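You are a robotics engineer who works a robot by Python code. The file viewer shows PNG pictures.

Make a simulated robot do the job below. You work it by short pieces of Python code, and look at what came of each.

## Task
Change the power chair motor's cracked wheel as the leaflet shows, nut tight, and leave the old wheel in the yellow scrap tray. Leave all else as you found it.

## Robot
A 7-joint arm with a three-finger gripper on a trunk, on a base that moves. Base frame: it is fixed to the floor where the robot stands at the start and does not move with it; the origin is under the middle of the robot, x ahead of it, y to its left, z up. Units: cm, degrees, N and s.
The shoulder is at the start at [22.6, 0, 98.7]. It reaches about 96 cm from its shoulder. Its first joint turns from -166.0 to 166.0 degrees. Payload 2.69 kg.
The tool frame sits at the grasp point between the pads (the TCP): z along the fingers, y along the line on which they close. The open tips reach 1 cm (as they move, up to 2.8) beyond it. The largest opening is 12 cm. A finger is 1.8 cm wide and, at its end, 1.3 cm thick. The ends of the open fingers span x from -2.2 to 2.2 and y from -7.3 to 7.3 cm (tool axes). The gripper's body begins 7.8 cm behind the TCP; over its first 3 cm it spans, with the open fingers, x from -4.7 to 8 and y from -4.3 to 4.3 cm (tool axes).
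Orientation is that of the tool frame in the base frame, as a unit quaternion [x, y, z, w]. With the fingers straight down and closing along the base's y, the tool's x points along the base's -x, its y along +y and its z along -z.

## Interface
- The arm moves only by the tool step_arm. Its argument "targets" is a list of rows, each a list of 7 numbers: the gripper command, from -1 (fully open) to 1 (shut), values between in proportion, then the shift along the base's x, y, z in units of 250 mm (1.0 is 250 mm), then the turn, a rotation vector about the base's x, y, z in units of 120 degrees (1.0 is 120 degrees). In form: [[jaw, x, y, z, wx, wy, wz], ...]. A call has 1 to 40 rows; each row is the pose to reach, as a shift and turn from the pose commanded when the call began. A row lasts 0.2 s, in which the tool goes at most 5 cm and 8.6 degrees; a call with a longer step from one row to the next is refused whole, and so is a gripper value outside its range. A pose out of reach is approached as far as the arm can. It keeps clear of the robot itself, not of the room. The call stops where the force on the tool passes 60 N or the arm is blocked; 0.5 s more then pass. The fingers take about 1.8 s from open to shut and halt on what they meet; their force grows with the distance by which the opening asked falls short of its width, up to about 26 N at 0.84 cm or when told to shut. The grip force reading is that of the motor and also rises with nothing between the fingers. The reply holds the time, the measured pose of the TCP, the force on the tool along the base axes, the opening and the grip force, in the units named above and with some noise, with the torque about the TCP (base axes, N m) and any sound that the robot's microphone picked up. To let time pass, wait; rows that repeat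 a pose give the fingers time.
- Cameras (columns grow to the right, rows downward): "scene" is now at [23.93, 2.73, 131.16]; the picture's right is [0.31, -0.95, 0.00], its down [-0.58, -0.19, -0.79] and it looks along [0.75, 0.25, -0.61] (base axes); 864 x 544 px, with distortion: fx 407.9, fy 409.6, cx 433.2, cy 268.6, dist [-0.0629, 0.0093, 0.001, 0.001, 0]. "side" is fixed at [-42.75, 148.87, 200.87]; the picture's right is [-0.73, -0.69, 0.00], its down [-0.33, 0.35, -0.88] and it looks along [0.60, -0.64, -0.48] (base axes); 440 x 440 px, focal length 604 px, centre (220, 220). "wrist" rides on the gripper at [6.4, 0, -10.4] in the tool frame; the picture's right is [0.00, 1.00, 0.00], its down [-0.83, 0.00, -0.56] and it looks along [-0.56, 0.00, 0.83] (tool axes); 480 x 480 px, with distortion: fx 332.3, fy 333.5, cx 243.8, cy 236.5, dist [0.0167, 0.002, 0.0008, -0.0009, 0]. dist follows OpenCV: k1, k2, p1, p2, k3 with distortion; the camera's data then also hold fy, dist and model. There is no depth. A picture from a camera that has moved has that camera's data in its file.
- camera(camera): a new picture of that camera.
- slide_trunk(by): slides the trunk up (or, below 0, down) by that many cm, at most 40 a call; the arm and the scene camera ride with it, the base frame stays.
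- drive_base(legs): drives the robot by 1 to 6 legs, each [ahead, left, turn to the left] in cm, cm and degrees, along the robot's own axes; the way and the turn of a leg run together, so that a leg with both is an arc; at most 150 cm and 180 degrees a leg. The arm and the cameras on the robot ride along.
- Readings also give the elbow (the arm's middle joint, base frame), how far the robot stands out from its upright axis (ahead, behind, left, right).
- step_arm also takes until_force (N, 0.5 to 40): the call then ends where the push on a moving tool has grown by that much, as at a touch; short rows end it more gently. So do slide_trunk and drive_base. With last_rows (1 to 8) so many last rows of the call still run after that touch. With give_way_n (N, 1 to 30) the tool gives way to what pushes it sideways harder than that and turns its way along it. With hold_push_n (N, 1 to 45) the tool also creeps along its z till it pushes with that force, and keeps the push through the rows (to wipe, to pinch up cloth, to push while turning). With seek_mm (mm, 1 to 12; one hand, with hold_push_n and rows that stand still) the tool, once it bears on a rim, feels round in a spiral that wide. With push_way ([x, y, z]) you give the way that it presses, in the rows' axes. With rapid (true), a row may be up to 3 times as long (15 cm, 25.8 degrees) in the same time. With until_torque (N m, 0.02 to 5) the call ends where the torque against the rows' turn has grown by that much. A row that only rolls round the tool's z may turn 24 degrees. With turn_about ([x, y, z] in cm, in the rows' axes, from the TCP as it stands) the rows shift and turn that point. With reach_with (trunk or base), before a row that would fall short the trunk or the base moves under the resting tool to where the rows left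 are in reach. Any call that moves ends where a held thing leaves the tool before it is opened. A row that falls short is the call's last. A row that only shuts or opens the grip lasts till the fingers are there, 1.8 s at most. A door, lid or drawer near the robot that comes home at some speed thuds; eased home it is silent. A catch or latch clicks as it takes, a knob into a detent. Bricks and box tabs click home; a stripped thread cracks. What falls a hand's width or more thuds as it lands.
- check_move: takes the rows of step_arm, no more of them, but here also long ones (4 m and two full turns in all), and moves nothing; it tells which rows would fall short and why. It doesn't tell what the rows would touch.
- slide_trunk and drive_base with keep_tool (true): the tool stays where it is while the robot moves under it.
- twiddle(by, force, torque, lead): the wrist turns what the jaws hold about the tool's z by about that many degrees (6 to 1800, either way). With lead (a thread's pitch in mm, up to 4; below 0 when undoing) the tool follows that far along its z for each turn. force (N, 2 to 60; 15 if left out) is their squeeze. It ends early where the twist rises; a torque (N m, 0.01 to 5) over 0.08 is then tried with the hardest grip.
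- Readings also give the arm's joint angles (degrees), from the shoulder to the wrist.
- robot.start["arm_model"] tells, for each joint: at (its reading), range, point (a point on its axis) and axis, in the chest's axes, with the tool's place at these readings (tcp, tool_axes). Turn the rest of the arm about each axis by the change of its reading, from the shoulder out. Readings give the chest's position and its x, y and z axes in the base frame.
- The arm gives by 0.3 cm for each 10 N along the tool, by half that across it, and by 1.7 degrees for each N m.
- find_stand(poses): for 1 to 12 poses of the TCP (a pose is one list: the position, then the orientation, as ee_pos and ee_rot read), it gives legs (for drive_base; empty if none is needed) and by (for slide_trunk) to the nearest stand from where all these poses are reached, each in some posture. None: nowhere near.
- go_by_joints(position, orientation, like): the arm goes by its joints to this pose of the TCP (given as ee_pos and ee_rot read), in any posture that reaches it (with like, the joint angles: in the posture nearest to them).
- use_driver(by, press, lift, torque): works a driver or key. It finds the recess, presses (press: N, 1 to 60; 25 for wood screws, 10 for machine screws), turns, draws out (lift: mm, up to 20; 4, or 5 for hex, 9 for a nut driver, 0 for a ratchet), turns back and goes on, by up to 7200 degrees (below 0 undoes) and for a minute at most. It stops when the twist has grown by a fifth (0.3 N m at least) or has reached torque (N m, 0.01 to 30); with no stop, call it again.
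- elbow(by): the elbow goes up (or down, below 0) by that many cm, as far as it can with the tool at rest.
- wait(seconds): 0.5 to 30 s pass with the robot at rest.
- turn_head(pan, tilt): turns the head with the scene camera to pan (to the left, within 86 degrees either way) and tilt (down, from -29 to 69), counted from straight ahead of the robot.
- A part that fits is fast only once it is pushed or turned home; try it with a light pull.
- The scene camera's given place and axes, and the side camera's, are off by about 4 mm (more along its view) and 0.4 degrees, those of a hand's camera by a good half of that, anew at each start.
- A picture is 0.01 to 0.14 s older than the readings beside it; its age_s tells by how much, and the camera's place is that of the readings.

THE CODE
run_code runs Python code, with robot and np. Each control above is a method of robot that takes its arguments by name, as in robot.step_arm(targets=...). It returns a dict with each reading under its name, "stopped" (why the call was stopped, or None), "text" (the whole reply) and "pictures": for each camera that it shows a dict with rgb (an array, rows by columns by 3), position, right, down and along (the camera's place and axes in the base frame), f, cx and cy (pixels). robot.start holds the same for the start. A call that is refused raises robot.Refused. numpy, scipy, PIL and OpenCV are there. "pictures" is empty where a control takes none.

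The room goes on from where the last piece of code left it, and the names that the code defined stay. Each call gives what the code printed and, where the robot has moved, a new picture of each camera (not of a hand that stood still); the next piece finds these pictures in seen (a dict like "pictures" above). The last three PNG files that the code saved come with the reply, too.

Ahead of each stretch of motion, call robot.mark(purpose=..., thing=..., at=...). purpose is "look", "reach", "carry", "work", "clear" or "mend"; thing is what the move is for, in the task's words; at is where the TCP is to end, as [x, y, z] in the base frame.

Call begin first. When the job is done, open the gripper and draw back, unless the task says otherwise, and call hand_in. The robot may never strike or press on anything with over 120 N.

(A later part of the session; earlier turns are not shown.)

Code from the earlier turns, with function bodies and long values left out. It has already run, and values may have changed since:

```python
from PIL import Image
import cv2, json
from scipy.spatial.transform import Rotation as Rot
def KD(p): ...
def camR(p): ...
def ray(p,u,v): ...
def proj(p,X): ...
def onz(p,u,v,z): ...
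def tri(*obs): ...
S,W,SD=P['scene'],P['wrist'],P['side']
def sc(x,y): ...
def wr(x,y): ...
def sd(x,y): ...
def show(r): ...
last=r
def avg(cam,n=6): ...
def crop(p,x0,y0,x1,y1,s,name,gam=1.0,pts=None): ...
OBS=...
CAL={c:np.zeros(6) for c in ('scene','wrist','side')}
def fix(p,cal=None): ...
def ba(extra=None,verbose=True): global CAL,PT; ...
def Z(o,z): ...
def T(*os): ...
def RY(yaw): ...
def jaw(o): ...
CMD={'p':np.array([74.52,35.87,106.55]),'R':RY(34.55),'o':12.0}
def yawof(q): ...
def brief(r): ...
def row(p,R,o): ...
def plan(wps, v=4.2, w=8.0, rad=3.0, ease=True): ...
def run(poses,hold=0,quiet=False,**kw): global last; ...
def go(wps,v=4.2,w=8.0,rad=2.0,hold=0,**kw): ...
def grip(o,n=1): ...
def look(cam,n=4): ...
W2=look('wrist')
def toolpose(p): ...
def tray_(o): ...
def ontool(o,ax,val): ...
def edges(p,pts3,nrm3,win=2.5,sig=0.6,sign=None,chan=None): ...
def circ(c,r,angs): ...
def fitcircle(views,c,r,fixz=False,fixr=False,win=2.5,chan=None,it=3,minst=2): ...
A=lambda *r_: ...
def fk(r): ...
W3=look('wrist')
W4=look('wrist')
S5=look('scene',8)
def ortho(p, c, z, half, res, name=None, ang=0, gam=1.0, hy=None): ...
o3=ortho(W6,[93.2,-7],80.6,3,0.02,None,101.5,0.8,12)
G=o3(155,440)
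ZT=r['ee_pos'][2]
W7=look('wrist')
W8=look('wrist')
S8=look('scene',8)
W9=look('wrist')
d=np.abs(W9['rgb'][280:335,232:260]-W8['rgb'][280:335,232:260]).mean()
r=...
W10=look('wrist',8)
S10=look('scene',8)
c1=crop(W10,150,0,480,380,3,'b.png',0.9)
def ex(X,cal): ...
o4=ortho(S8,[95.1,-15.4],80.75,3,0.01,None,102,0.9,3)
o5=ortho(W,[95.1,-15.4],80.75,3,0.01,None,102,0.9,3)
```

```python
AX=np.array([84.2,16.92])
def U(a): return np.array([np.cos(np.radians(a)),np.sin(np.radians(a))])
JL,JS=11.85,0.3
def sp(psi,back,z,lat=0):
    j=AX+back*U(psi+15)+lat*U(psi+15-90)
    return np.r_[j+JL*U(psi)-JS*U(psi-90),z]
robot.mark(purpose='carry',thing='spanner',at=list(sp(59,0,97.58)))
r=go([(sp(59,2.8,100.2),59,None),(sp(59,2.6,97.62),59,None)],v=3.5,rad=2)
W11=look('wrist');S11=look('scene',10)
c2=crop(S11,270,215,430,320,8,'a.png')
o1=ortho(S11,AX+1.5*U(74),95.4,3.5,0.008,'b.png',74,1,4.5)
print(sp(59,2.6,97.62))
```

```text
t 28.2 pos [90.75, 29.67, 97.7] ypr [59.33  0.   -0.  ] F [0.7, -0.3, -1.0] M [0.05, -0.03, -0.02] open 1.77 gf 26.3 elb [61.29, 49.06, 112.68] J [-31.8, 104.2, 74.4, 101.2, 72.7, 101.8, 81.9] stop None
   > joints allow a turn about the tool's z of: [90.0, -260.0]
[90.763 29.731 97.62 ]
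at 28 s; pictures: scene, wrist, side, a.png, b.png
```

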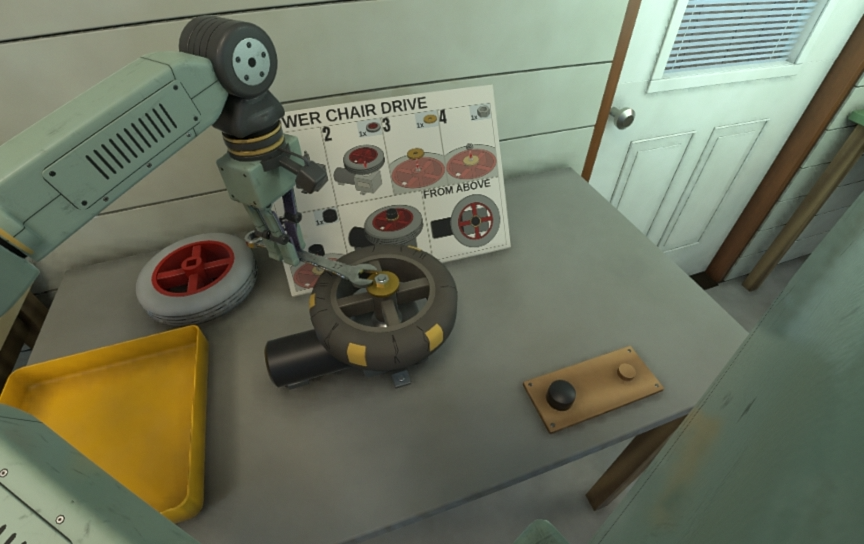

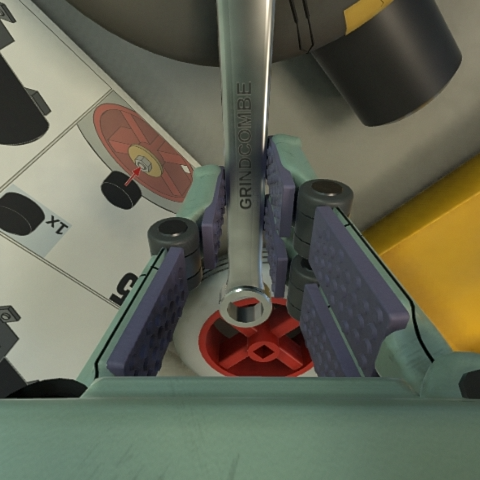

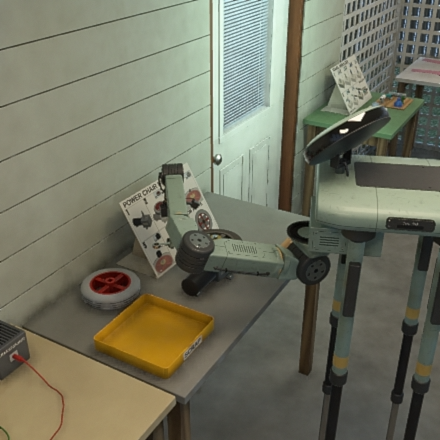

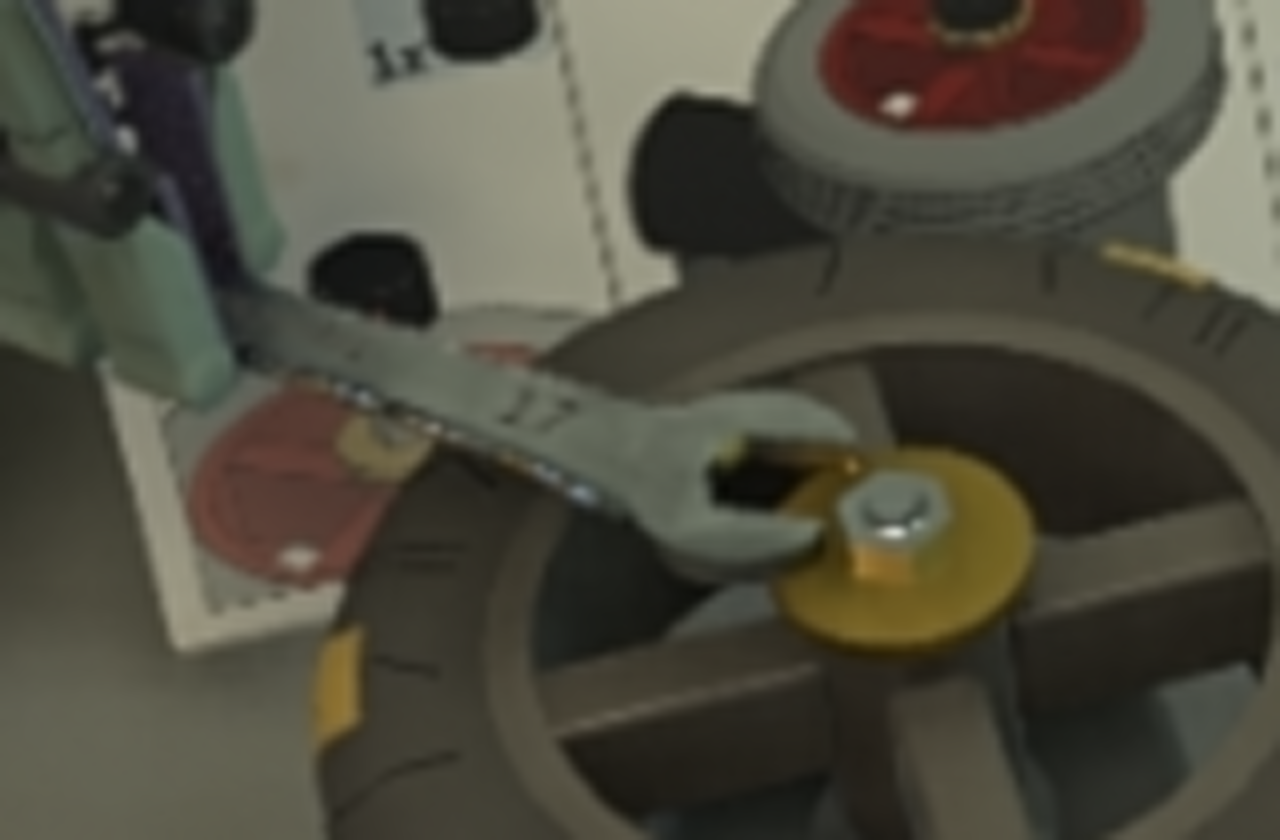

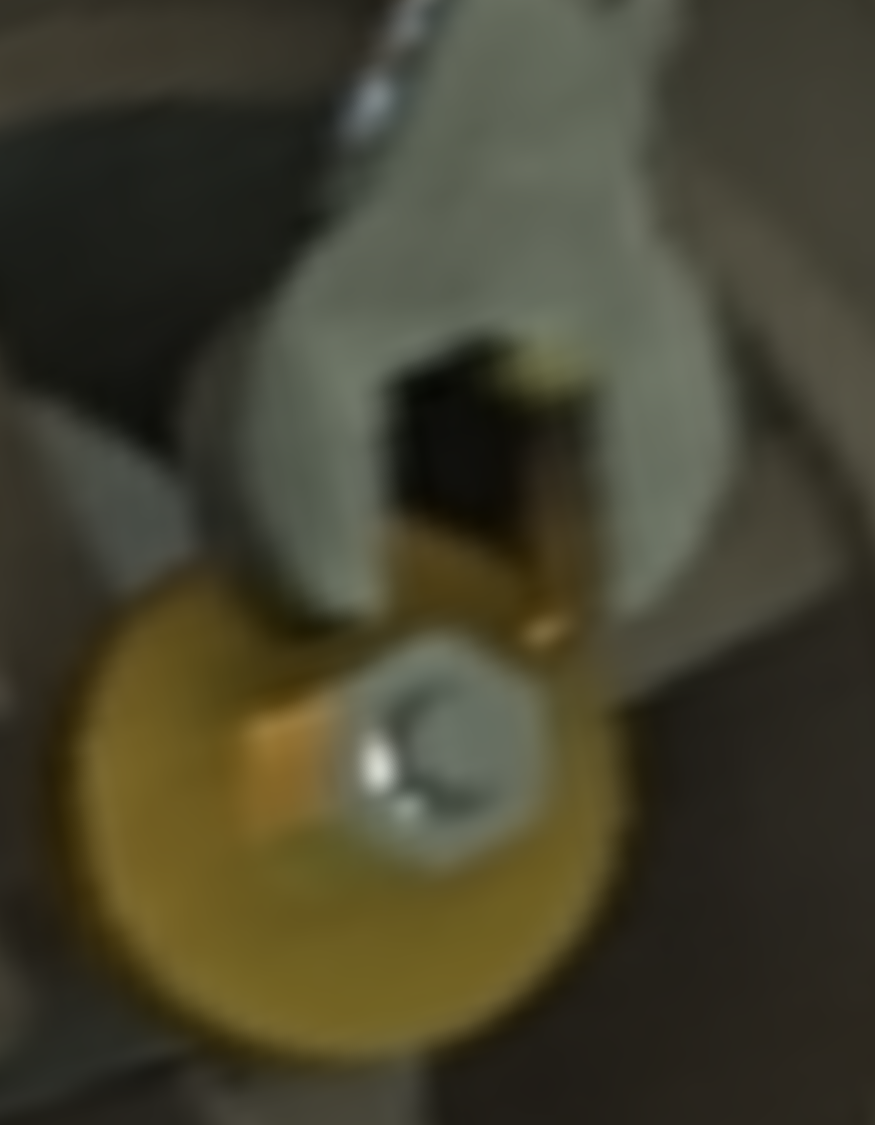

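```python
tp=np.array(last['ee_pos']); print(toolpose(W11)[0],yawof(Rot.from_matrix(toolpose(W11)[1]).as_quat()),fk(last))
def ovl(p,tp,yaw,dz):
    o=ortho(p,tp[:2]-3*U(yaw),tp[2]-dz,3,0.02,None,yaw,1,12); im=o.im.copy(); im[::4,150]=(255,0,0); im[450,::4]=(255,0,0); im[int(450+JL/0.02),::4]=(255,0,0); return im
Image.fromarray(np.hstack([ovl(S11,tp,59.33,2.27),ovl(S10,np.array([91.56,13.05,100.91]),82.3,2.27),ovl(S8,np.array([92.63,-3.85,82.86]),102.1,2.27),ovl(W11,tp,59.33,2.27)])).save('a.png')
```

```text
[90.717 29.608 97.716] [59.621 -0.056 -0.075] (array([90.689, 29.635, 97.812]), array([59.348, -0.175, -0.126]))
at 28 s; pictures: a.png
```

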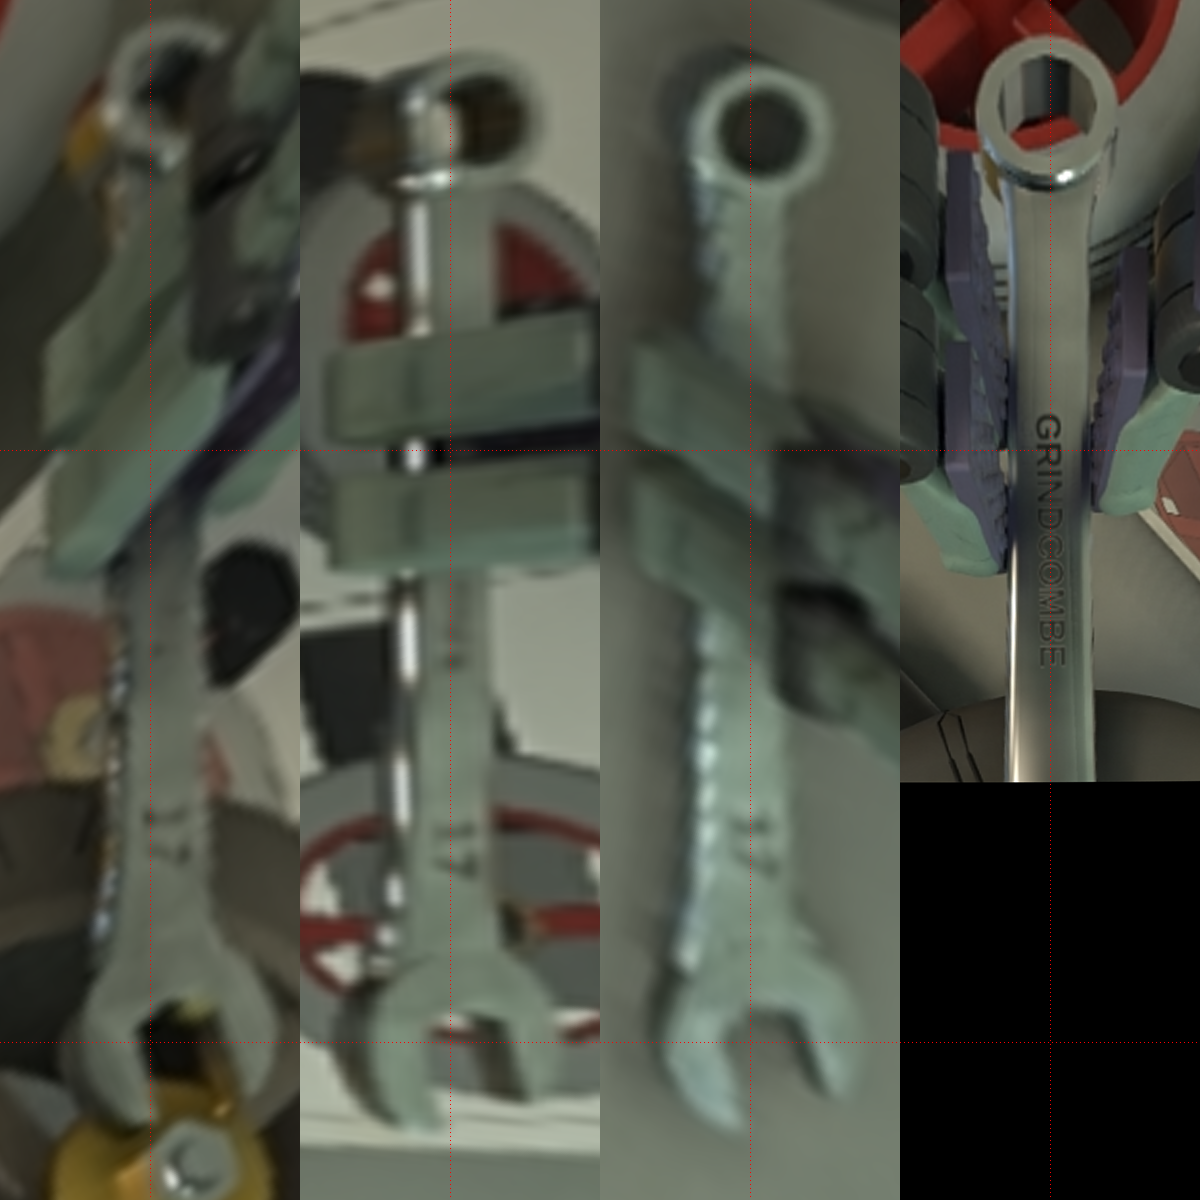

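```python
robot.mark(purpose='work',thing='spanner onto the nut',at=list(sp(59,0.2,97.5,-0.24)))
r=go([(sp(59,2.2,97.5,-0.24),58.7,None),(sp(59,0.05,97.5,-0.24),58.7,None)],v=0.25,rad=0.01,until_force=6)
W12=look('wrist');S12=look('scene',10)
c2=crop(S12,270,215,430,320,8,'a.png')
o1=ortho(S12,AX+1.5*U(74),95.4,3.5,0.008,'b.png',74,1,4.5)
print(sp(59,0.2,97.5,-0.24))
```

```text
t 31.0 pos [89.97, 27.71, 97.5] ypr [58.92 -0.16 -0.04] F [0.5, -0.2, -1.0] M [-0.02, -0.02, 0.05] open 1.77 gf 25.4 elb [61.76, 48.77, 113.08] J [-31.1, 104.4, 74.2, 103.8, 72.0, 101.2, 79.0] stop stopped in row 11: the force on the tool changed by as much as was asked; the commanded pose now lies on the row's line, as far along as the tool got
   > joints allow a turn about the tool's z of: [90.0, -260.0]
   > stopped in row 11: the force on the tool changed by as much as was asked; the commanded pose now lies on the row's line, as far along as the tool got
[89.87 27.49 97.5 ]
at 31 s; pictures: scene, wrist, side, a.png, b.png
```

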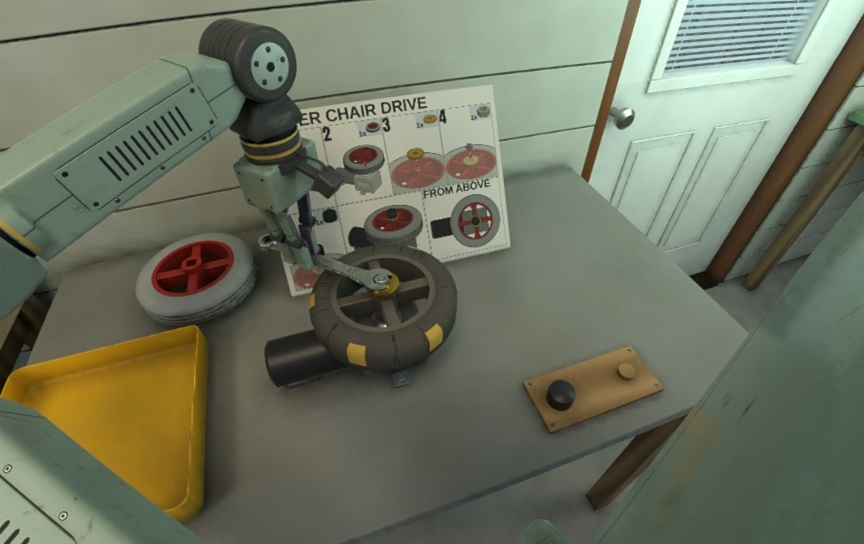

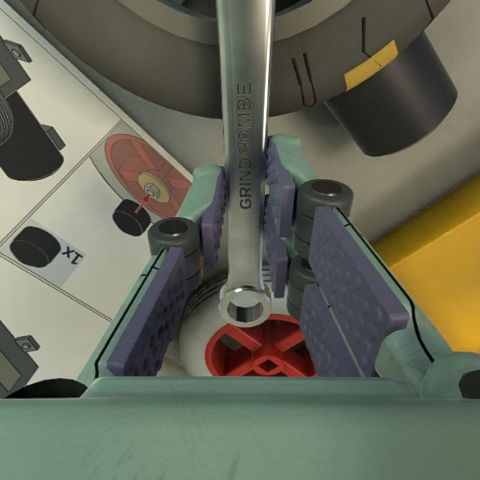

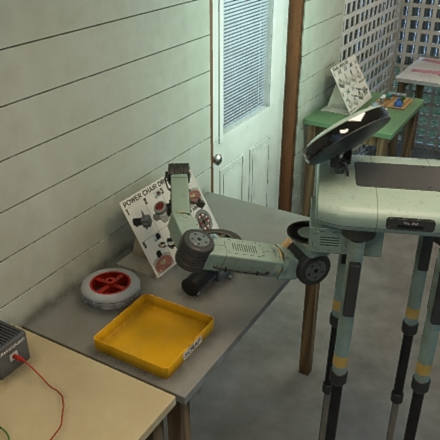

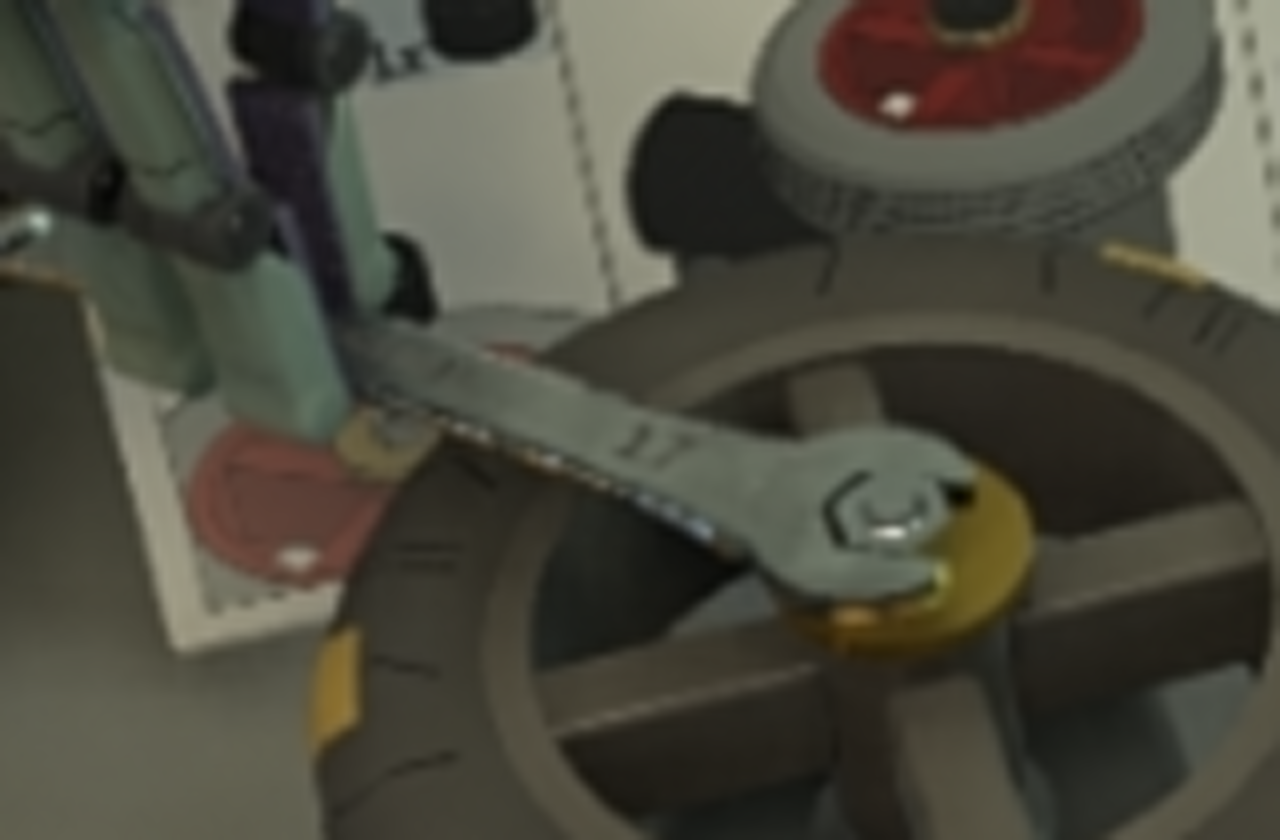

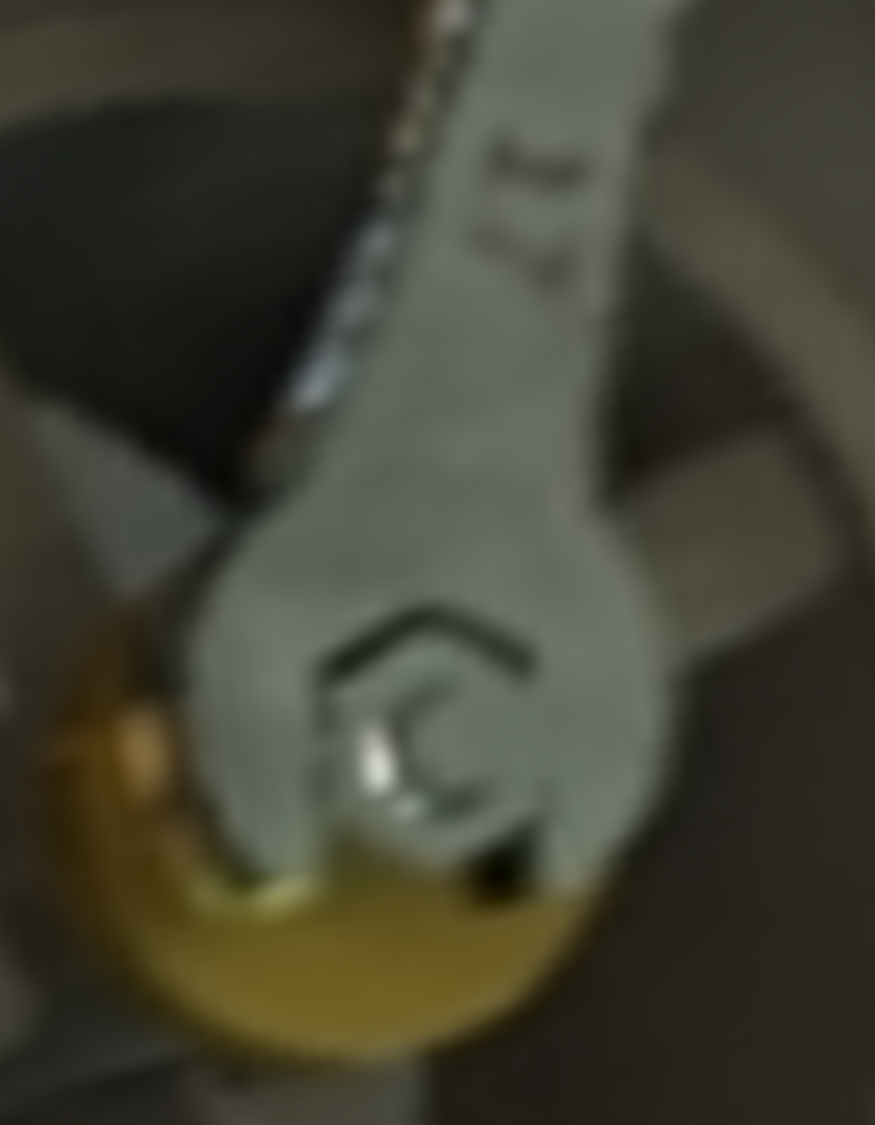

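```python
def nutM(r):
    d=(np.array(r['ee_pos'][:2])-AX)/100;F=r['wrist_force']; return r['torque'][2]+d[0]*F[1]-d[1]*F[0]
CMD['p']=np.array([89.95,27.7,97.5]);CMD['R']=RY(58.7)
P0=np.r_[CMD['p'][:2]-0.1*U(74),97.52];Y0=58.7
def arc(a):
    Q=Rot.from_euler('z',a,degrees=True); c=np.r_[AX,0]
    return (c+Q.apply(P0-c),RY(Y0+a),0)
robot.mark(purpose='work',thing='nut (loosen with the spanner)',at=list(arc(60)[0]))
a=0;log=[]
for k in range(4):
    r=run([arc(a+d) for d in (1,2,3,4)],quiet=True);a+=4
    log.append(nutM(r));print(a,yawof(r['ee_rot']).round(1),round(nutM(r),2),r['wrist_force'],r['torque'],r['opening'],r['stopped'],[l for l in r['text'].split('\n') if 'heard' in l])
    if r['stopped'] or r['opening']>2.1 or abs(nutM(r))>4.5 or (k>0 and abs(log[-1])<abs(log[-2])-0.2): break
W13=look('wrist');S13=look('scene',8)
o1=ortho(S13,AX+1.5*U(74),95.4,3.5,0.008,'b.png',74,1,4.5)
```

```text
4 [62.5 -0.3  0.2] -0.16 [3.1, 0.8, -0.8] [-0.04, 0.04, 0.14] 1.77 None []
8 [67.  -0.1  0.1] -0.15 [2.6, 2.5, 0.5] [-0.05, -0.11, 0.04] 1.77 None []
12 [71.  -0.3  0.1] 0.07 [1.3, 3.6, -1.0] [0.04, -0.11, 0.1] 1.77 None []
16 [75.  -0.1  0.2] -0.04 [2.3, 4.2, -2.1] [0.08, -0.13, 0.13] 1.77 None []
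at 36 s; pictures: scene, wrist, side, b.png
```

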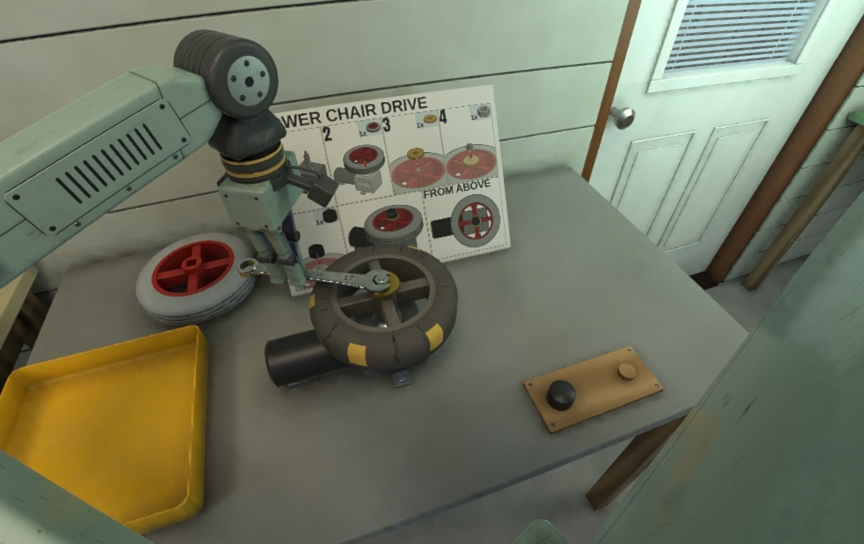

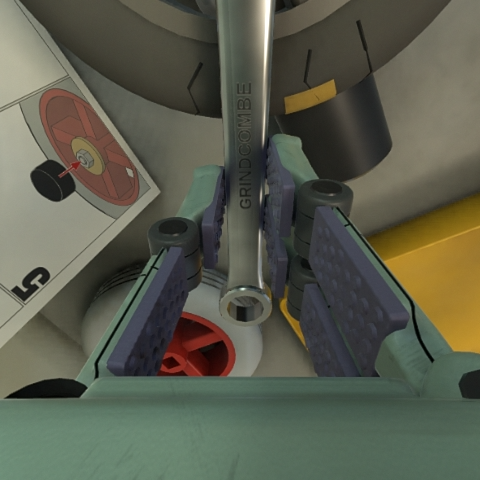

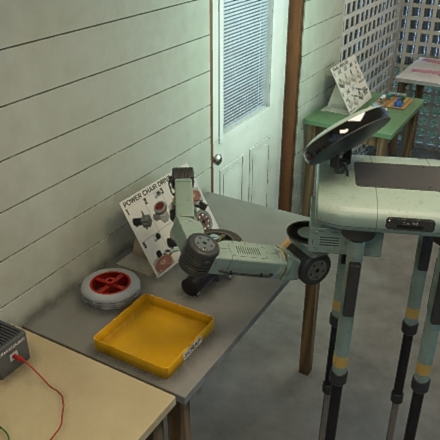

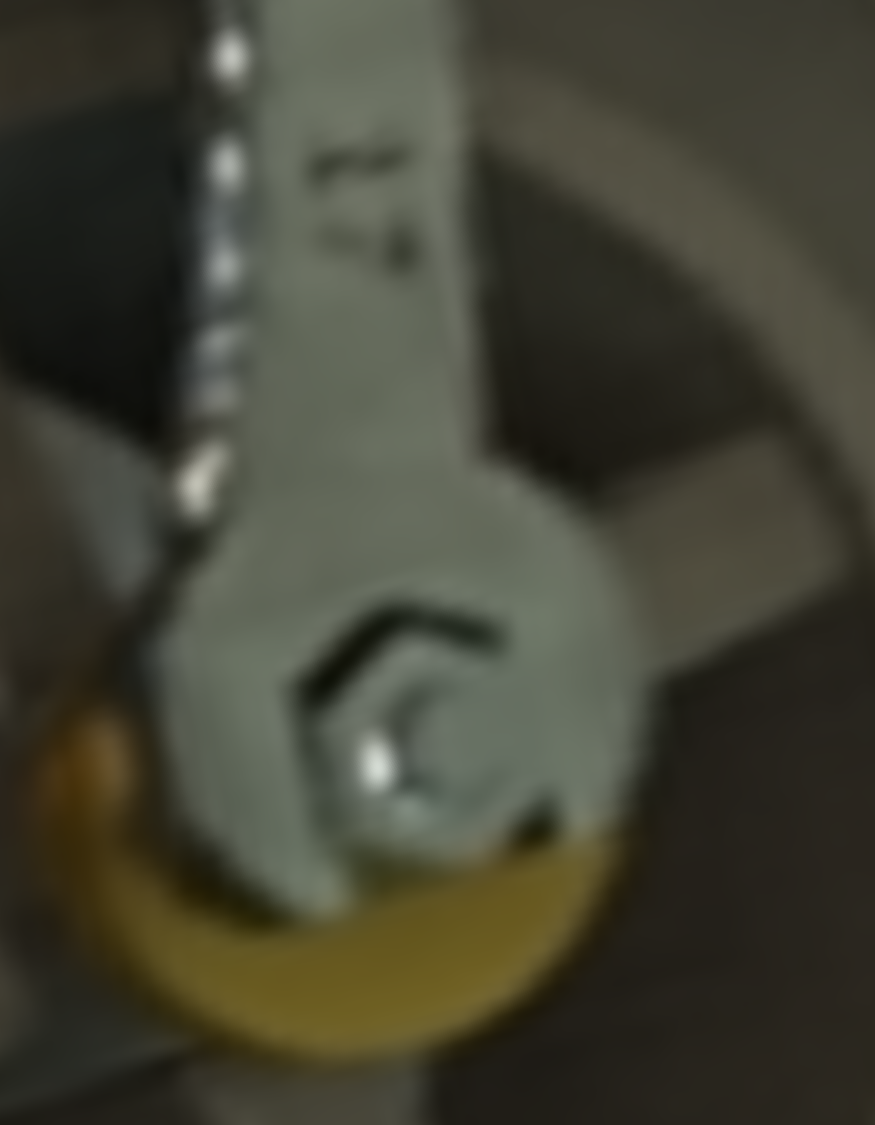

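```python
r=run([arc(a+d) for d in range(2,26,2)],until_force=4);print(nutM(r))
if not r['stopped']: a+=24
W13=look('wrist');S13=look('scene',8)
o1=ortho(S13,AX+1.5*U(74),95.4,3.5,0.008,'b.png',74,1,4.5)
```

```text
t 38.5 pos [81.65, 28.85, 97.42] ypr [99.49 -0.3   0.35] F [1.3, 2.0, -1.0] M [0.07, -0.09, 0.32] open 1.77 gf 26.3 elb [53.5, 51.14, 115.48] J [-45.0, 108.6, 71.4, 118.9, 65.1, 96.3, 36.6] stop None
   > joints allow a turn about the tool's z of: [140.0, -210.0]
0.11391000000000007
at 38 s; pictures: scene, wrist, side, b.png
```

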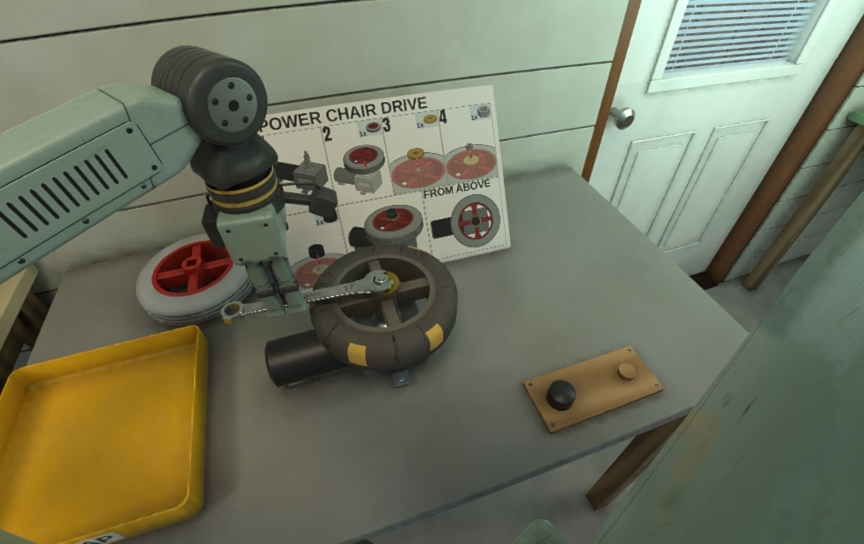

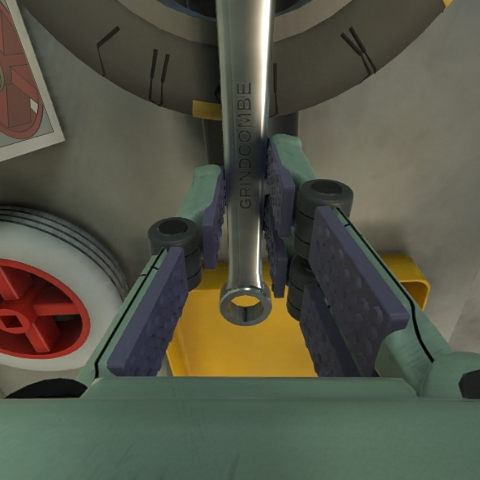

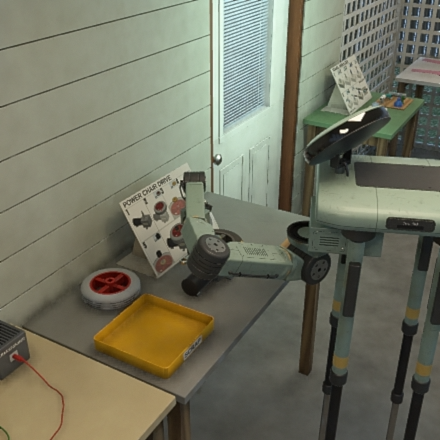

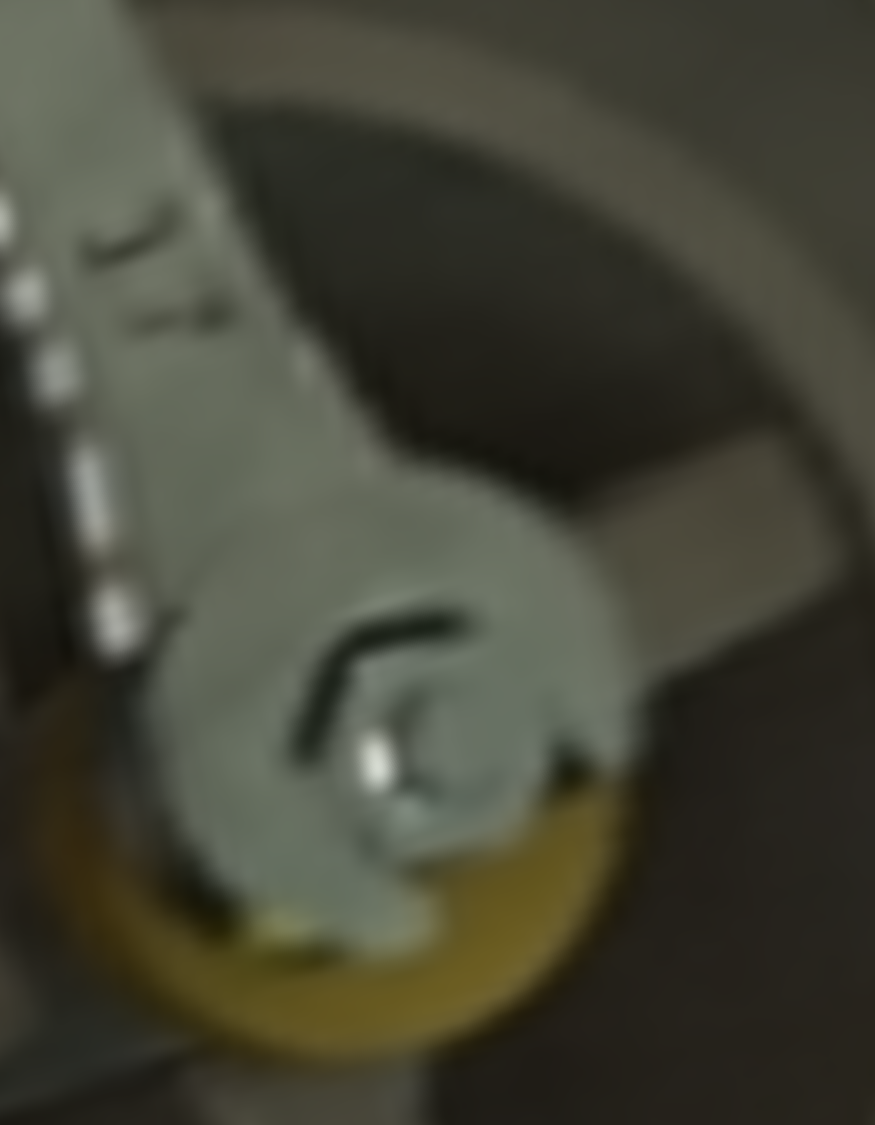

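```python
p=CMD['p'].copy(); b=np.r_[U(113),0]
robot.mark(purpose='carry',thing='spanner (back to its place)',at=[G[0],G[1],82.9])
r=go([(p+2.6*b,97.5,None)],v=0.9,rad=1)
assert not r['stopped'] and r['opening']>1.2
r=go([(p+2.6*b+[0,0,3.5],None,None),([92.4,-1,100.5],102,None),([G[0],G[1],92],102,None),([G[0],G[1],83.7],102,None)],v=3.8,rad=2)
r=go([([G[0],G[1],82.5],None,None)],v=0.2,rad=0.01,until_force=4)
W14=look('wrist')
Image.fromarray(np.hstack([cv2.resize(w['rgb'][0:380,180:310],None,fx=3,fy=3,interpolation=cv2.INTER_CUBIC).clip(0,255).astype(np.uint8) for w in (W8,W13,W14)])).save('a.png')
```

```text
t 39.5 pos [80.61, 31.11, 97.49] ypr [97.38  0.   -0.  ] F [0.3, 0.3, -1.0] M [0.03, 0.0, 0.0] open 1.77 gf 25.8 elb [51.91, 52.02, 114.91] J [-48.2, 107.1, 70.7, 119.2, 65.5, 97.6, 41.4] stop None
   > joints allow a turn about the tool's z of: [130.0, -220.0]
t 43.3 pos [92.62, -3.86, 83.73] ypr [101.93  -0.18  -0.14] F [1.0, -0.4, -1.4] M [0.08, 0.0, 0.01] open 1.77 gf 25.7 elb [78.08, 29.13, 110.37] J [11.4, 101.9, 94.8, 95.8, 78.6, 84.1, 6.3] stop None
   > joints allow a turn about the tool's z of: [160.0, -180.0]
t 45.4 pos [92.69, -3.78, 82.83] ypr [101.93  -0.14   0.18] F [0.2, -1.5, 0.6] M [-0.07, -0.04, -0.03] open 1.77 gf 25.9 elb [78.26, 29.23, 109.77] J [11.7, 101.4, 95.5, 95.8, 79.4, 83.5, 6.1] stop stopped in row 7: the force on the tool changed by as much as was asked; the commanded pose now lies on the row's line, as far along as the tool got
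   > joints allow a turn about the tool's z of: [160.0, -180.0]
   > stopped in row 7: the force on the tool changed by as much as was asked; the commanded pose now lies on the row's line, as far along as the tool got
at 45 s; pictures: scene, wrist, side, a.png
```

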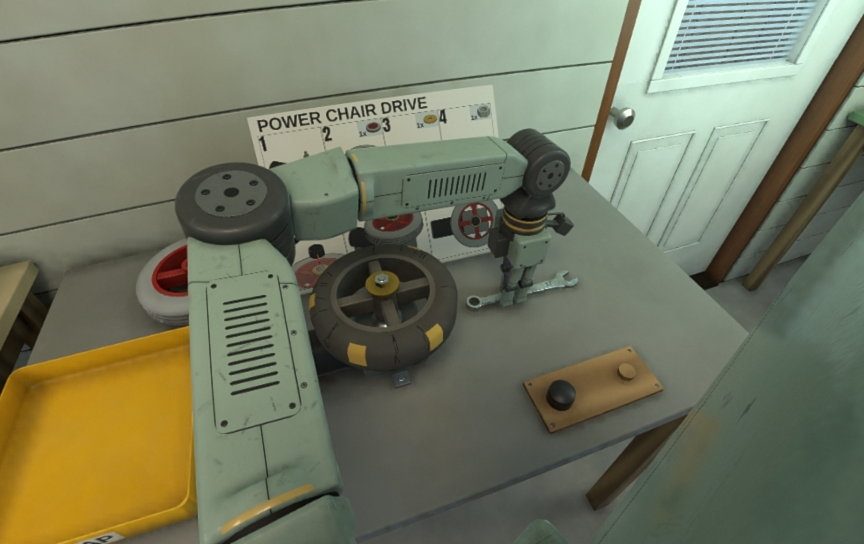

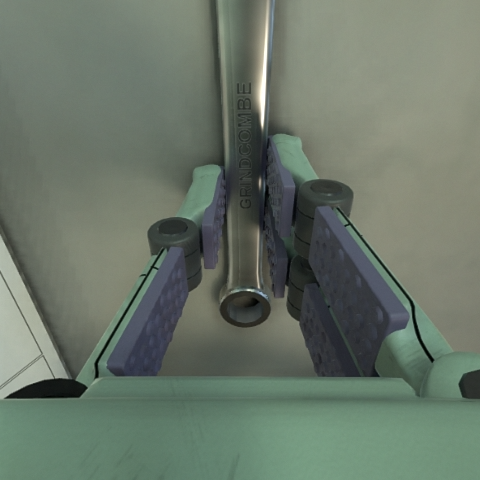

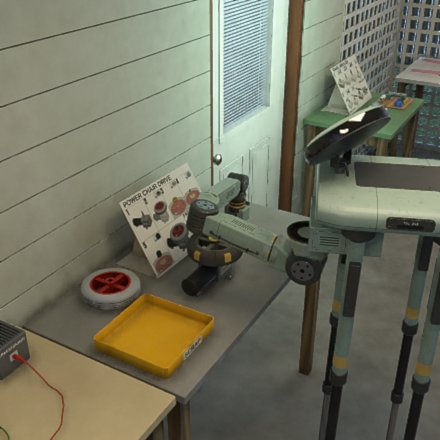

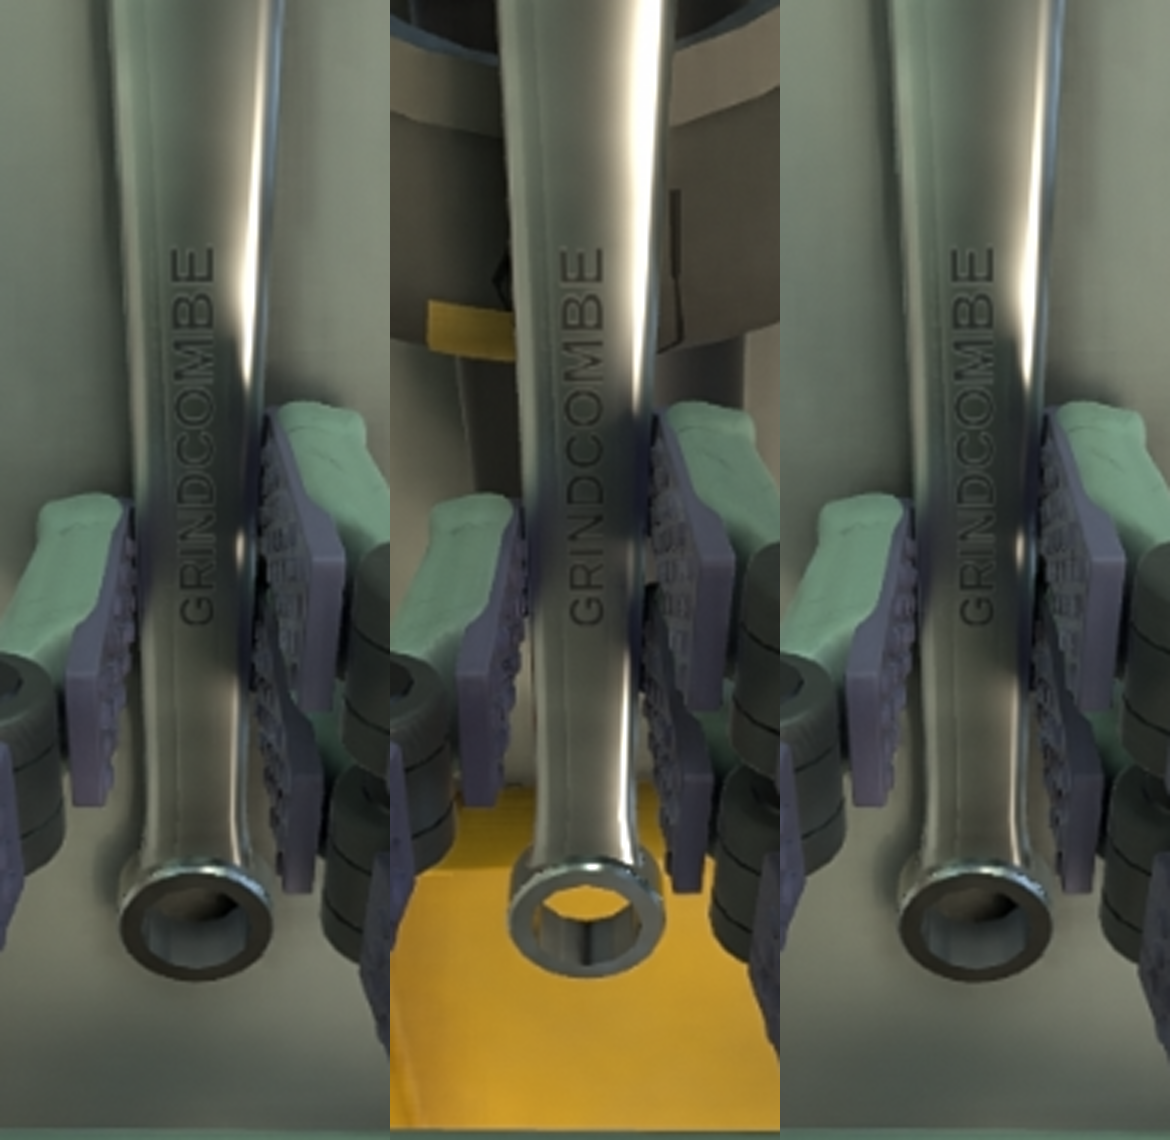

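```python
CMD['p']=np.array([G[0],G[1],82.85])
robot.mark(purpose='clear',thing='spanner',at=[G[0],G[1],88])
r=grip(3.2)
robot.mark(purpose='reach',thing='nut',at=[AX[0],AX[1],97.5])
r=go([([G[0],G[1],92],None,None),([91,0,100.2],105,None),([AX[0],AX[1],100.2],111,None),([AX[0],AX[1],99.2],111,None)],rad=2)
W15=look('wrist',8)
print(toolpose(W15)[0],fk(r))
o1=ortho(W15,AX,95.42,3,0.0075,'a.png',0,1)
```

```text
t 45.9 pos [92.69, -3.78, 82.85] ypr [101.93  -0.23   0.11] F [0.0, 1.0, 0.2] M [-0.02, 0.03, 0.0] open 3.25 gf 0.0 elb [78.26, 29.23, 109.77] J [11.7, 101.4, 95.5, 95.8, 79.3, 83.5, 6.1] stop None
   > mean force: [0.28, -0.38, 0.39]
   > joints allow a turn about the tool's z of: [160.0, -180.0]
t 48.6 pos [84.08, 16.89, 99.02] ypr [110.94  -0.09  -0.06] F [-0.1, 1.0, -0.7] M [-0.01, 0.03, 0.04] open 3.25 gf 0.1 elb [63.12, 45.95, 116.7] J [-26.4, 110.6, 71.3, 115.5, 63.4, 96.8, 9.3] stop None
   > joints allow a turn about the tool's z of: [170.0, -180.0]
[84.035 16.916 99.248] (array([83.999, 16.936, 99.156]), array([110.991,  -0.149,   0.016]))
at 49 s; pictures: scene, wrist, side, a.png
```

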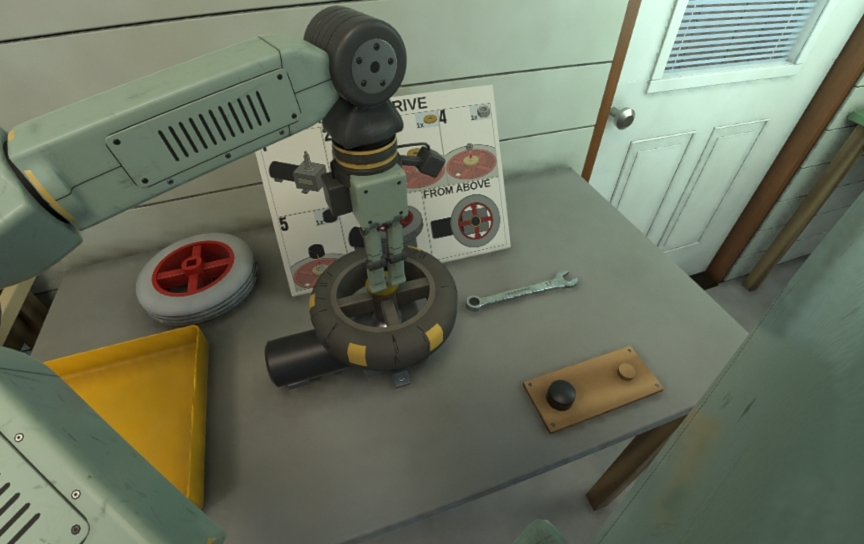

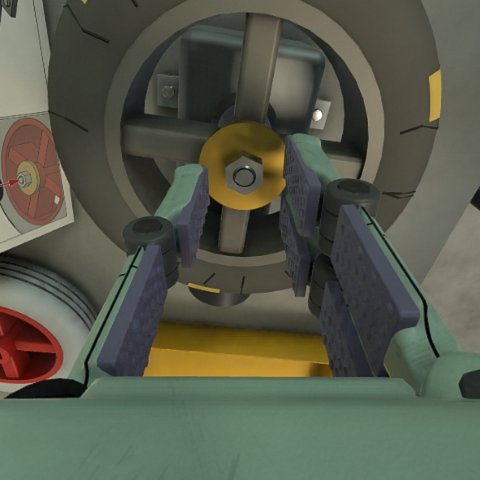

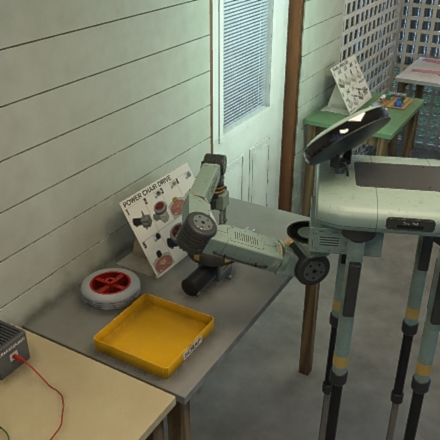

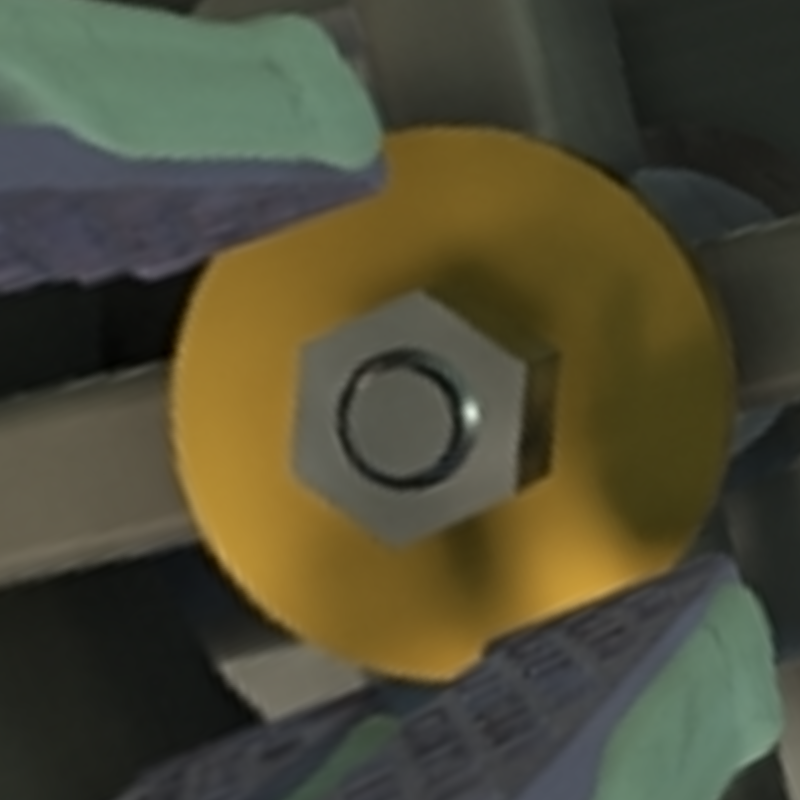

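```python
AX=np.array([84.14,16.88])
r=go([([AX[0],AX[1],97.56],116,2.8)],v=1,rad=1)
W16=look('wrist',4)
robot.mark(purpose='work',thing='nut (spin off)',at=[AX[0],AX[1],98.6])
r=robot.twiddle(by=-720,lead=-1.5,force=15);brief(r);last=r
W17=look('wrist',8);S17=look('scene',6)
Image.fromarray(np.hstack([cv2.resize(w['rgb'][120:260,190:300],None,fx=6,fy=6,interpolation=cv2.INTER_CUBIC).clip(0,255).astype(np.uint8) for w in (W16,W17)])).save('a.png')
c2=crop(S17,340,240,430,320,10,'b.png')
```

```text
t 49.7 pos [83.97, 17.02, 97.64] ypr [116.24  -0.06   0.1 ] F [-0.4, 0.4, -0.2] M [-0.02, -0.03, 0.03] open 2.77 gf 0.0 elb [63.27, 46.3, 116.42] J [-26.8, 110.5, 73.3, 116.9, 64.3, 94.7, 4.0] stop None
   > joints allow a turn about the tool's z of: [170.0, -180.0]
t 79.6 pos [84.22, 16.94, 98.02] ypr [116.91   0.39   0.24] F [0.6, -0.2, -0.4] M [-0.01, -0.01, -0.01] open 2.64 gf 0.1 elb [65.82, 46.28, 112.21] J [-23.0, 102.0, 68.2, 115.8, 69.0, 104.1, -0.3] stop None
   > mean force: [-0.34, 0.28, -2.06]
   > fingers rolled: -720.0
   > strokes: 6
at 80 s; pictures: scene, wrist, side, a.png, b.png
```

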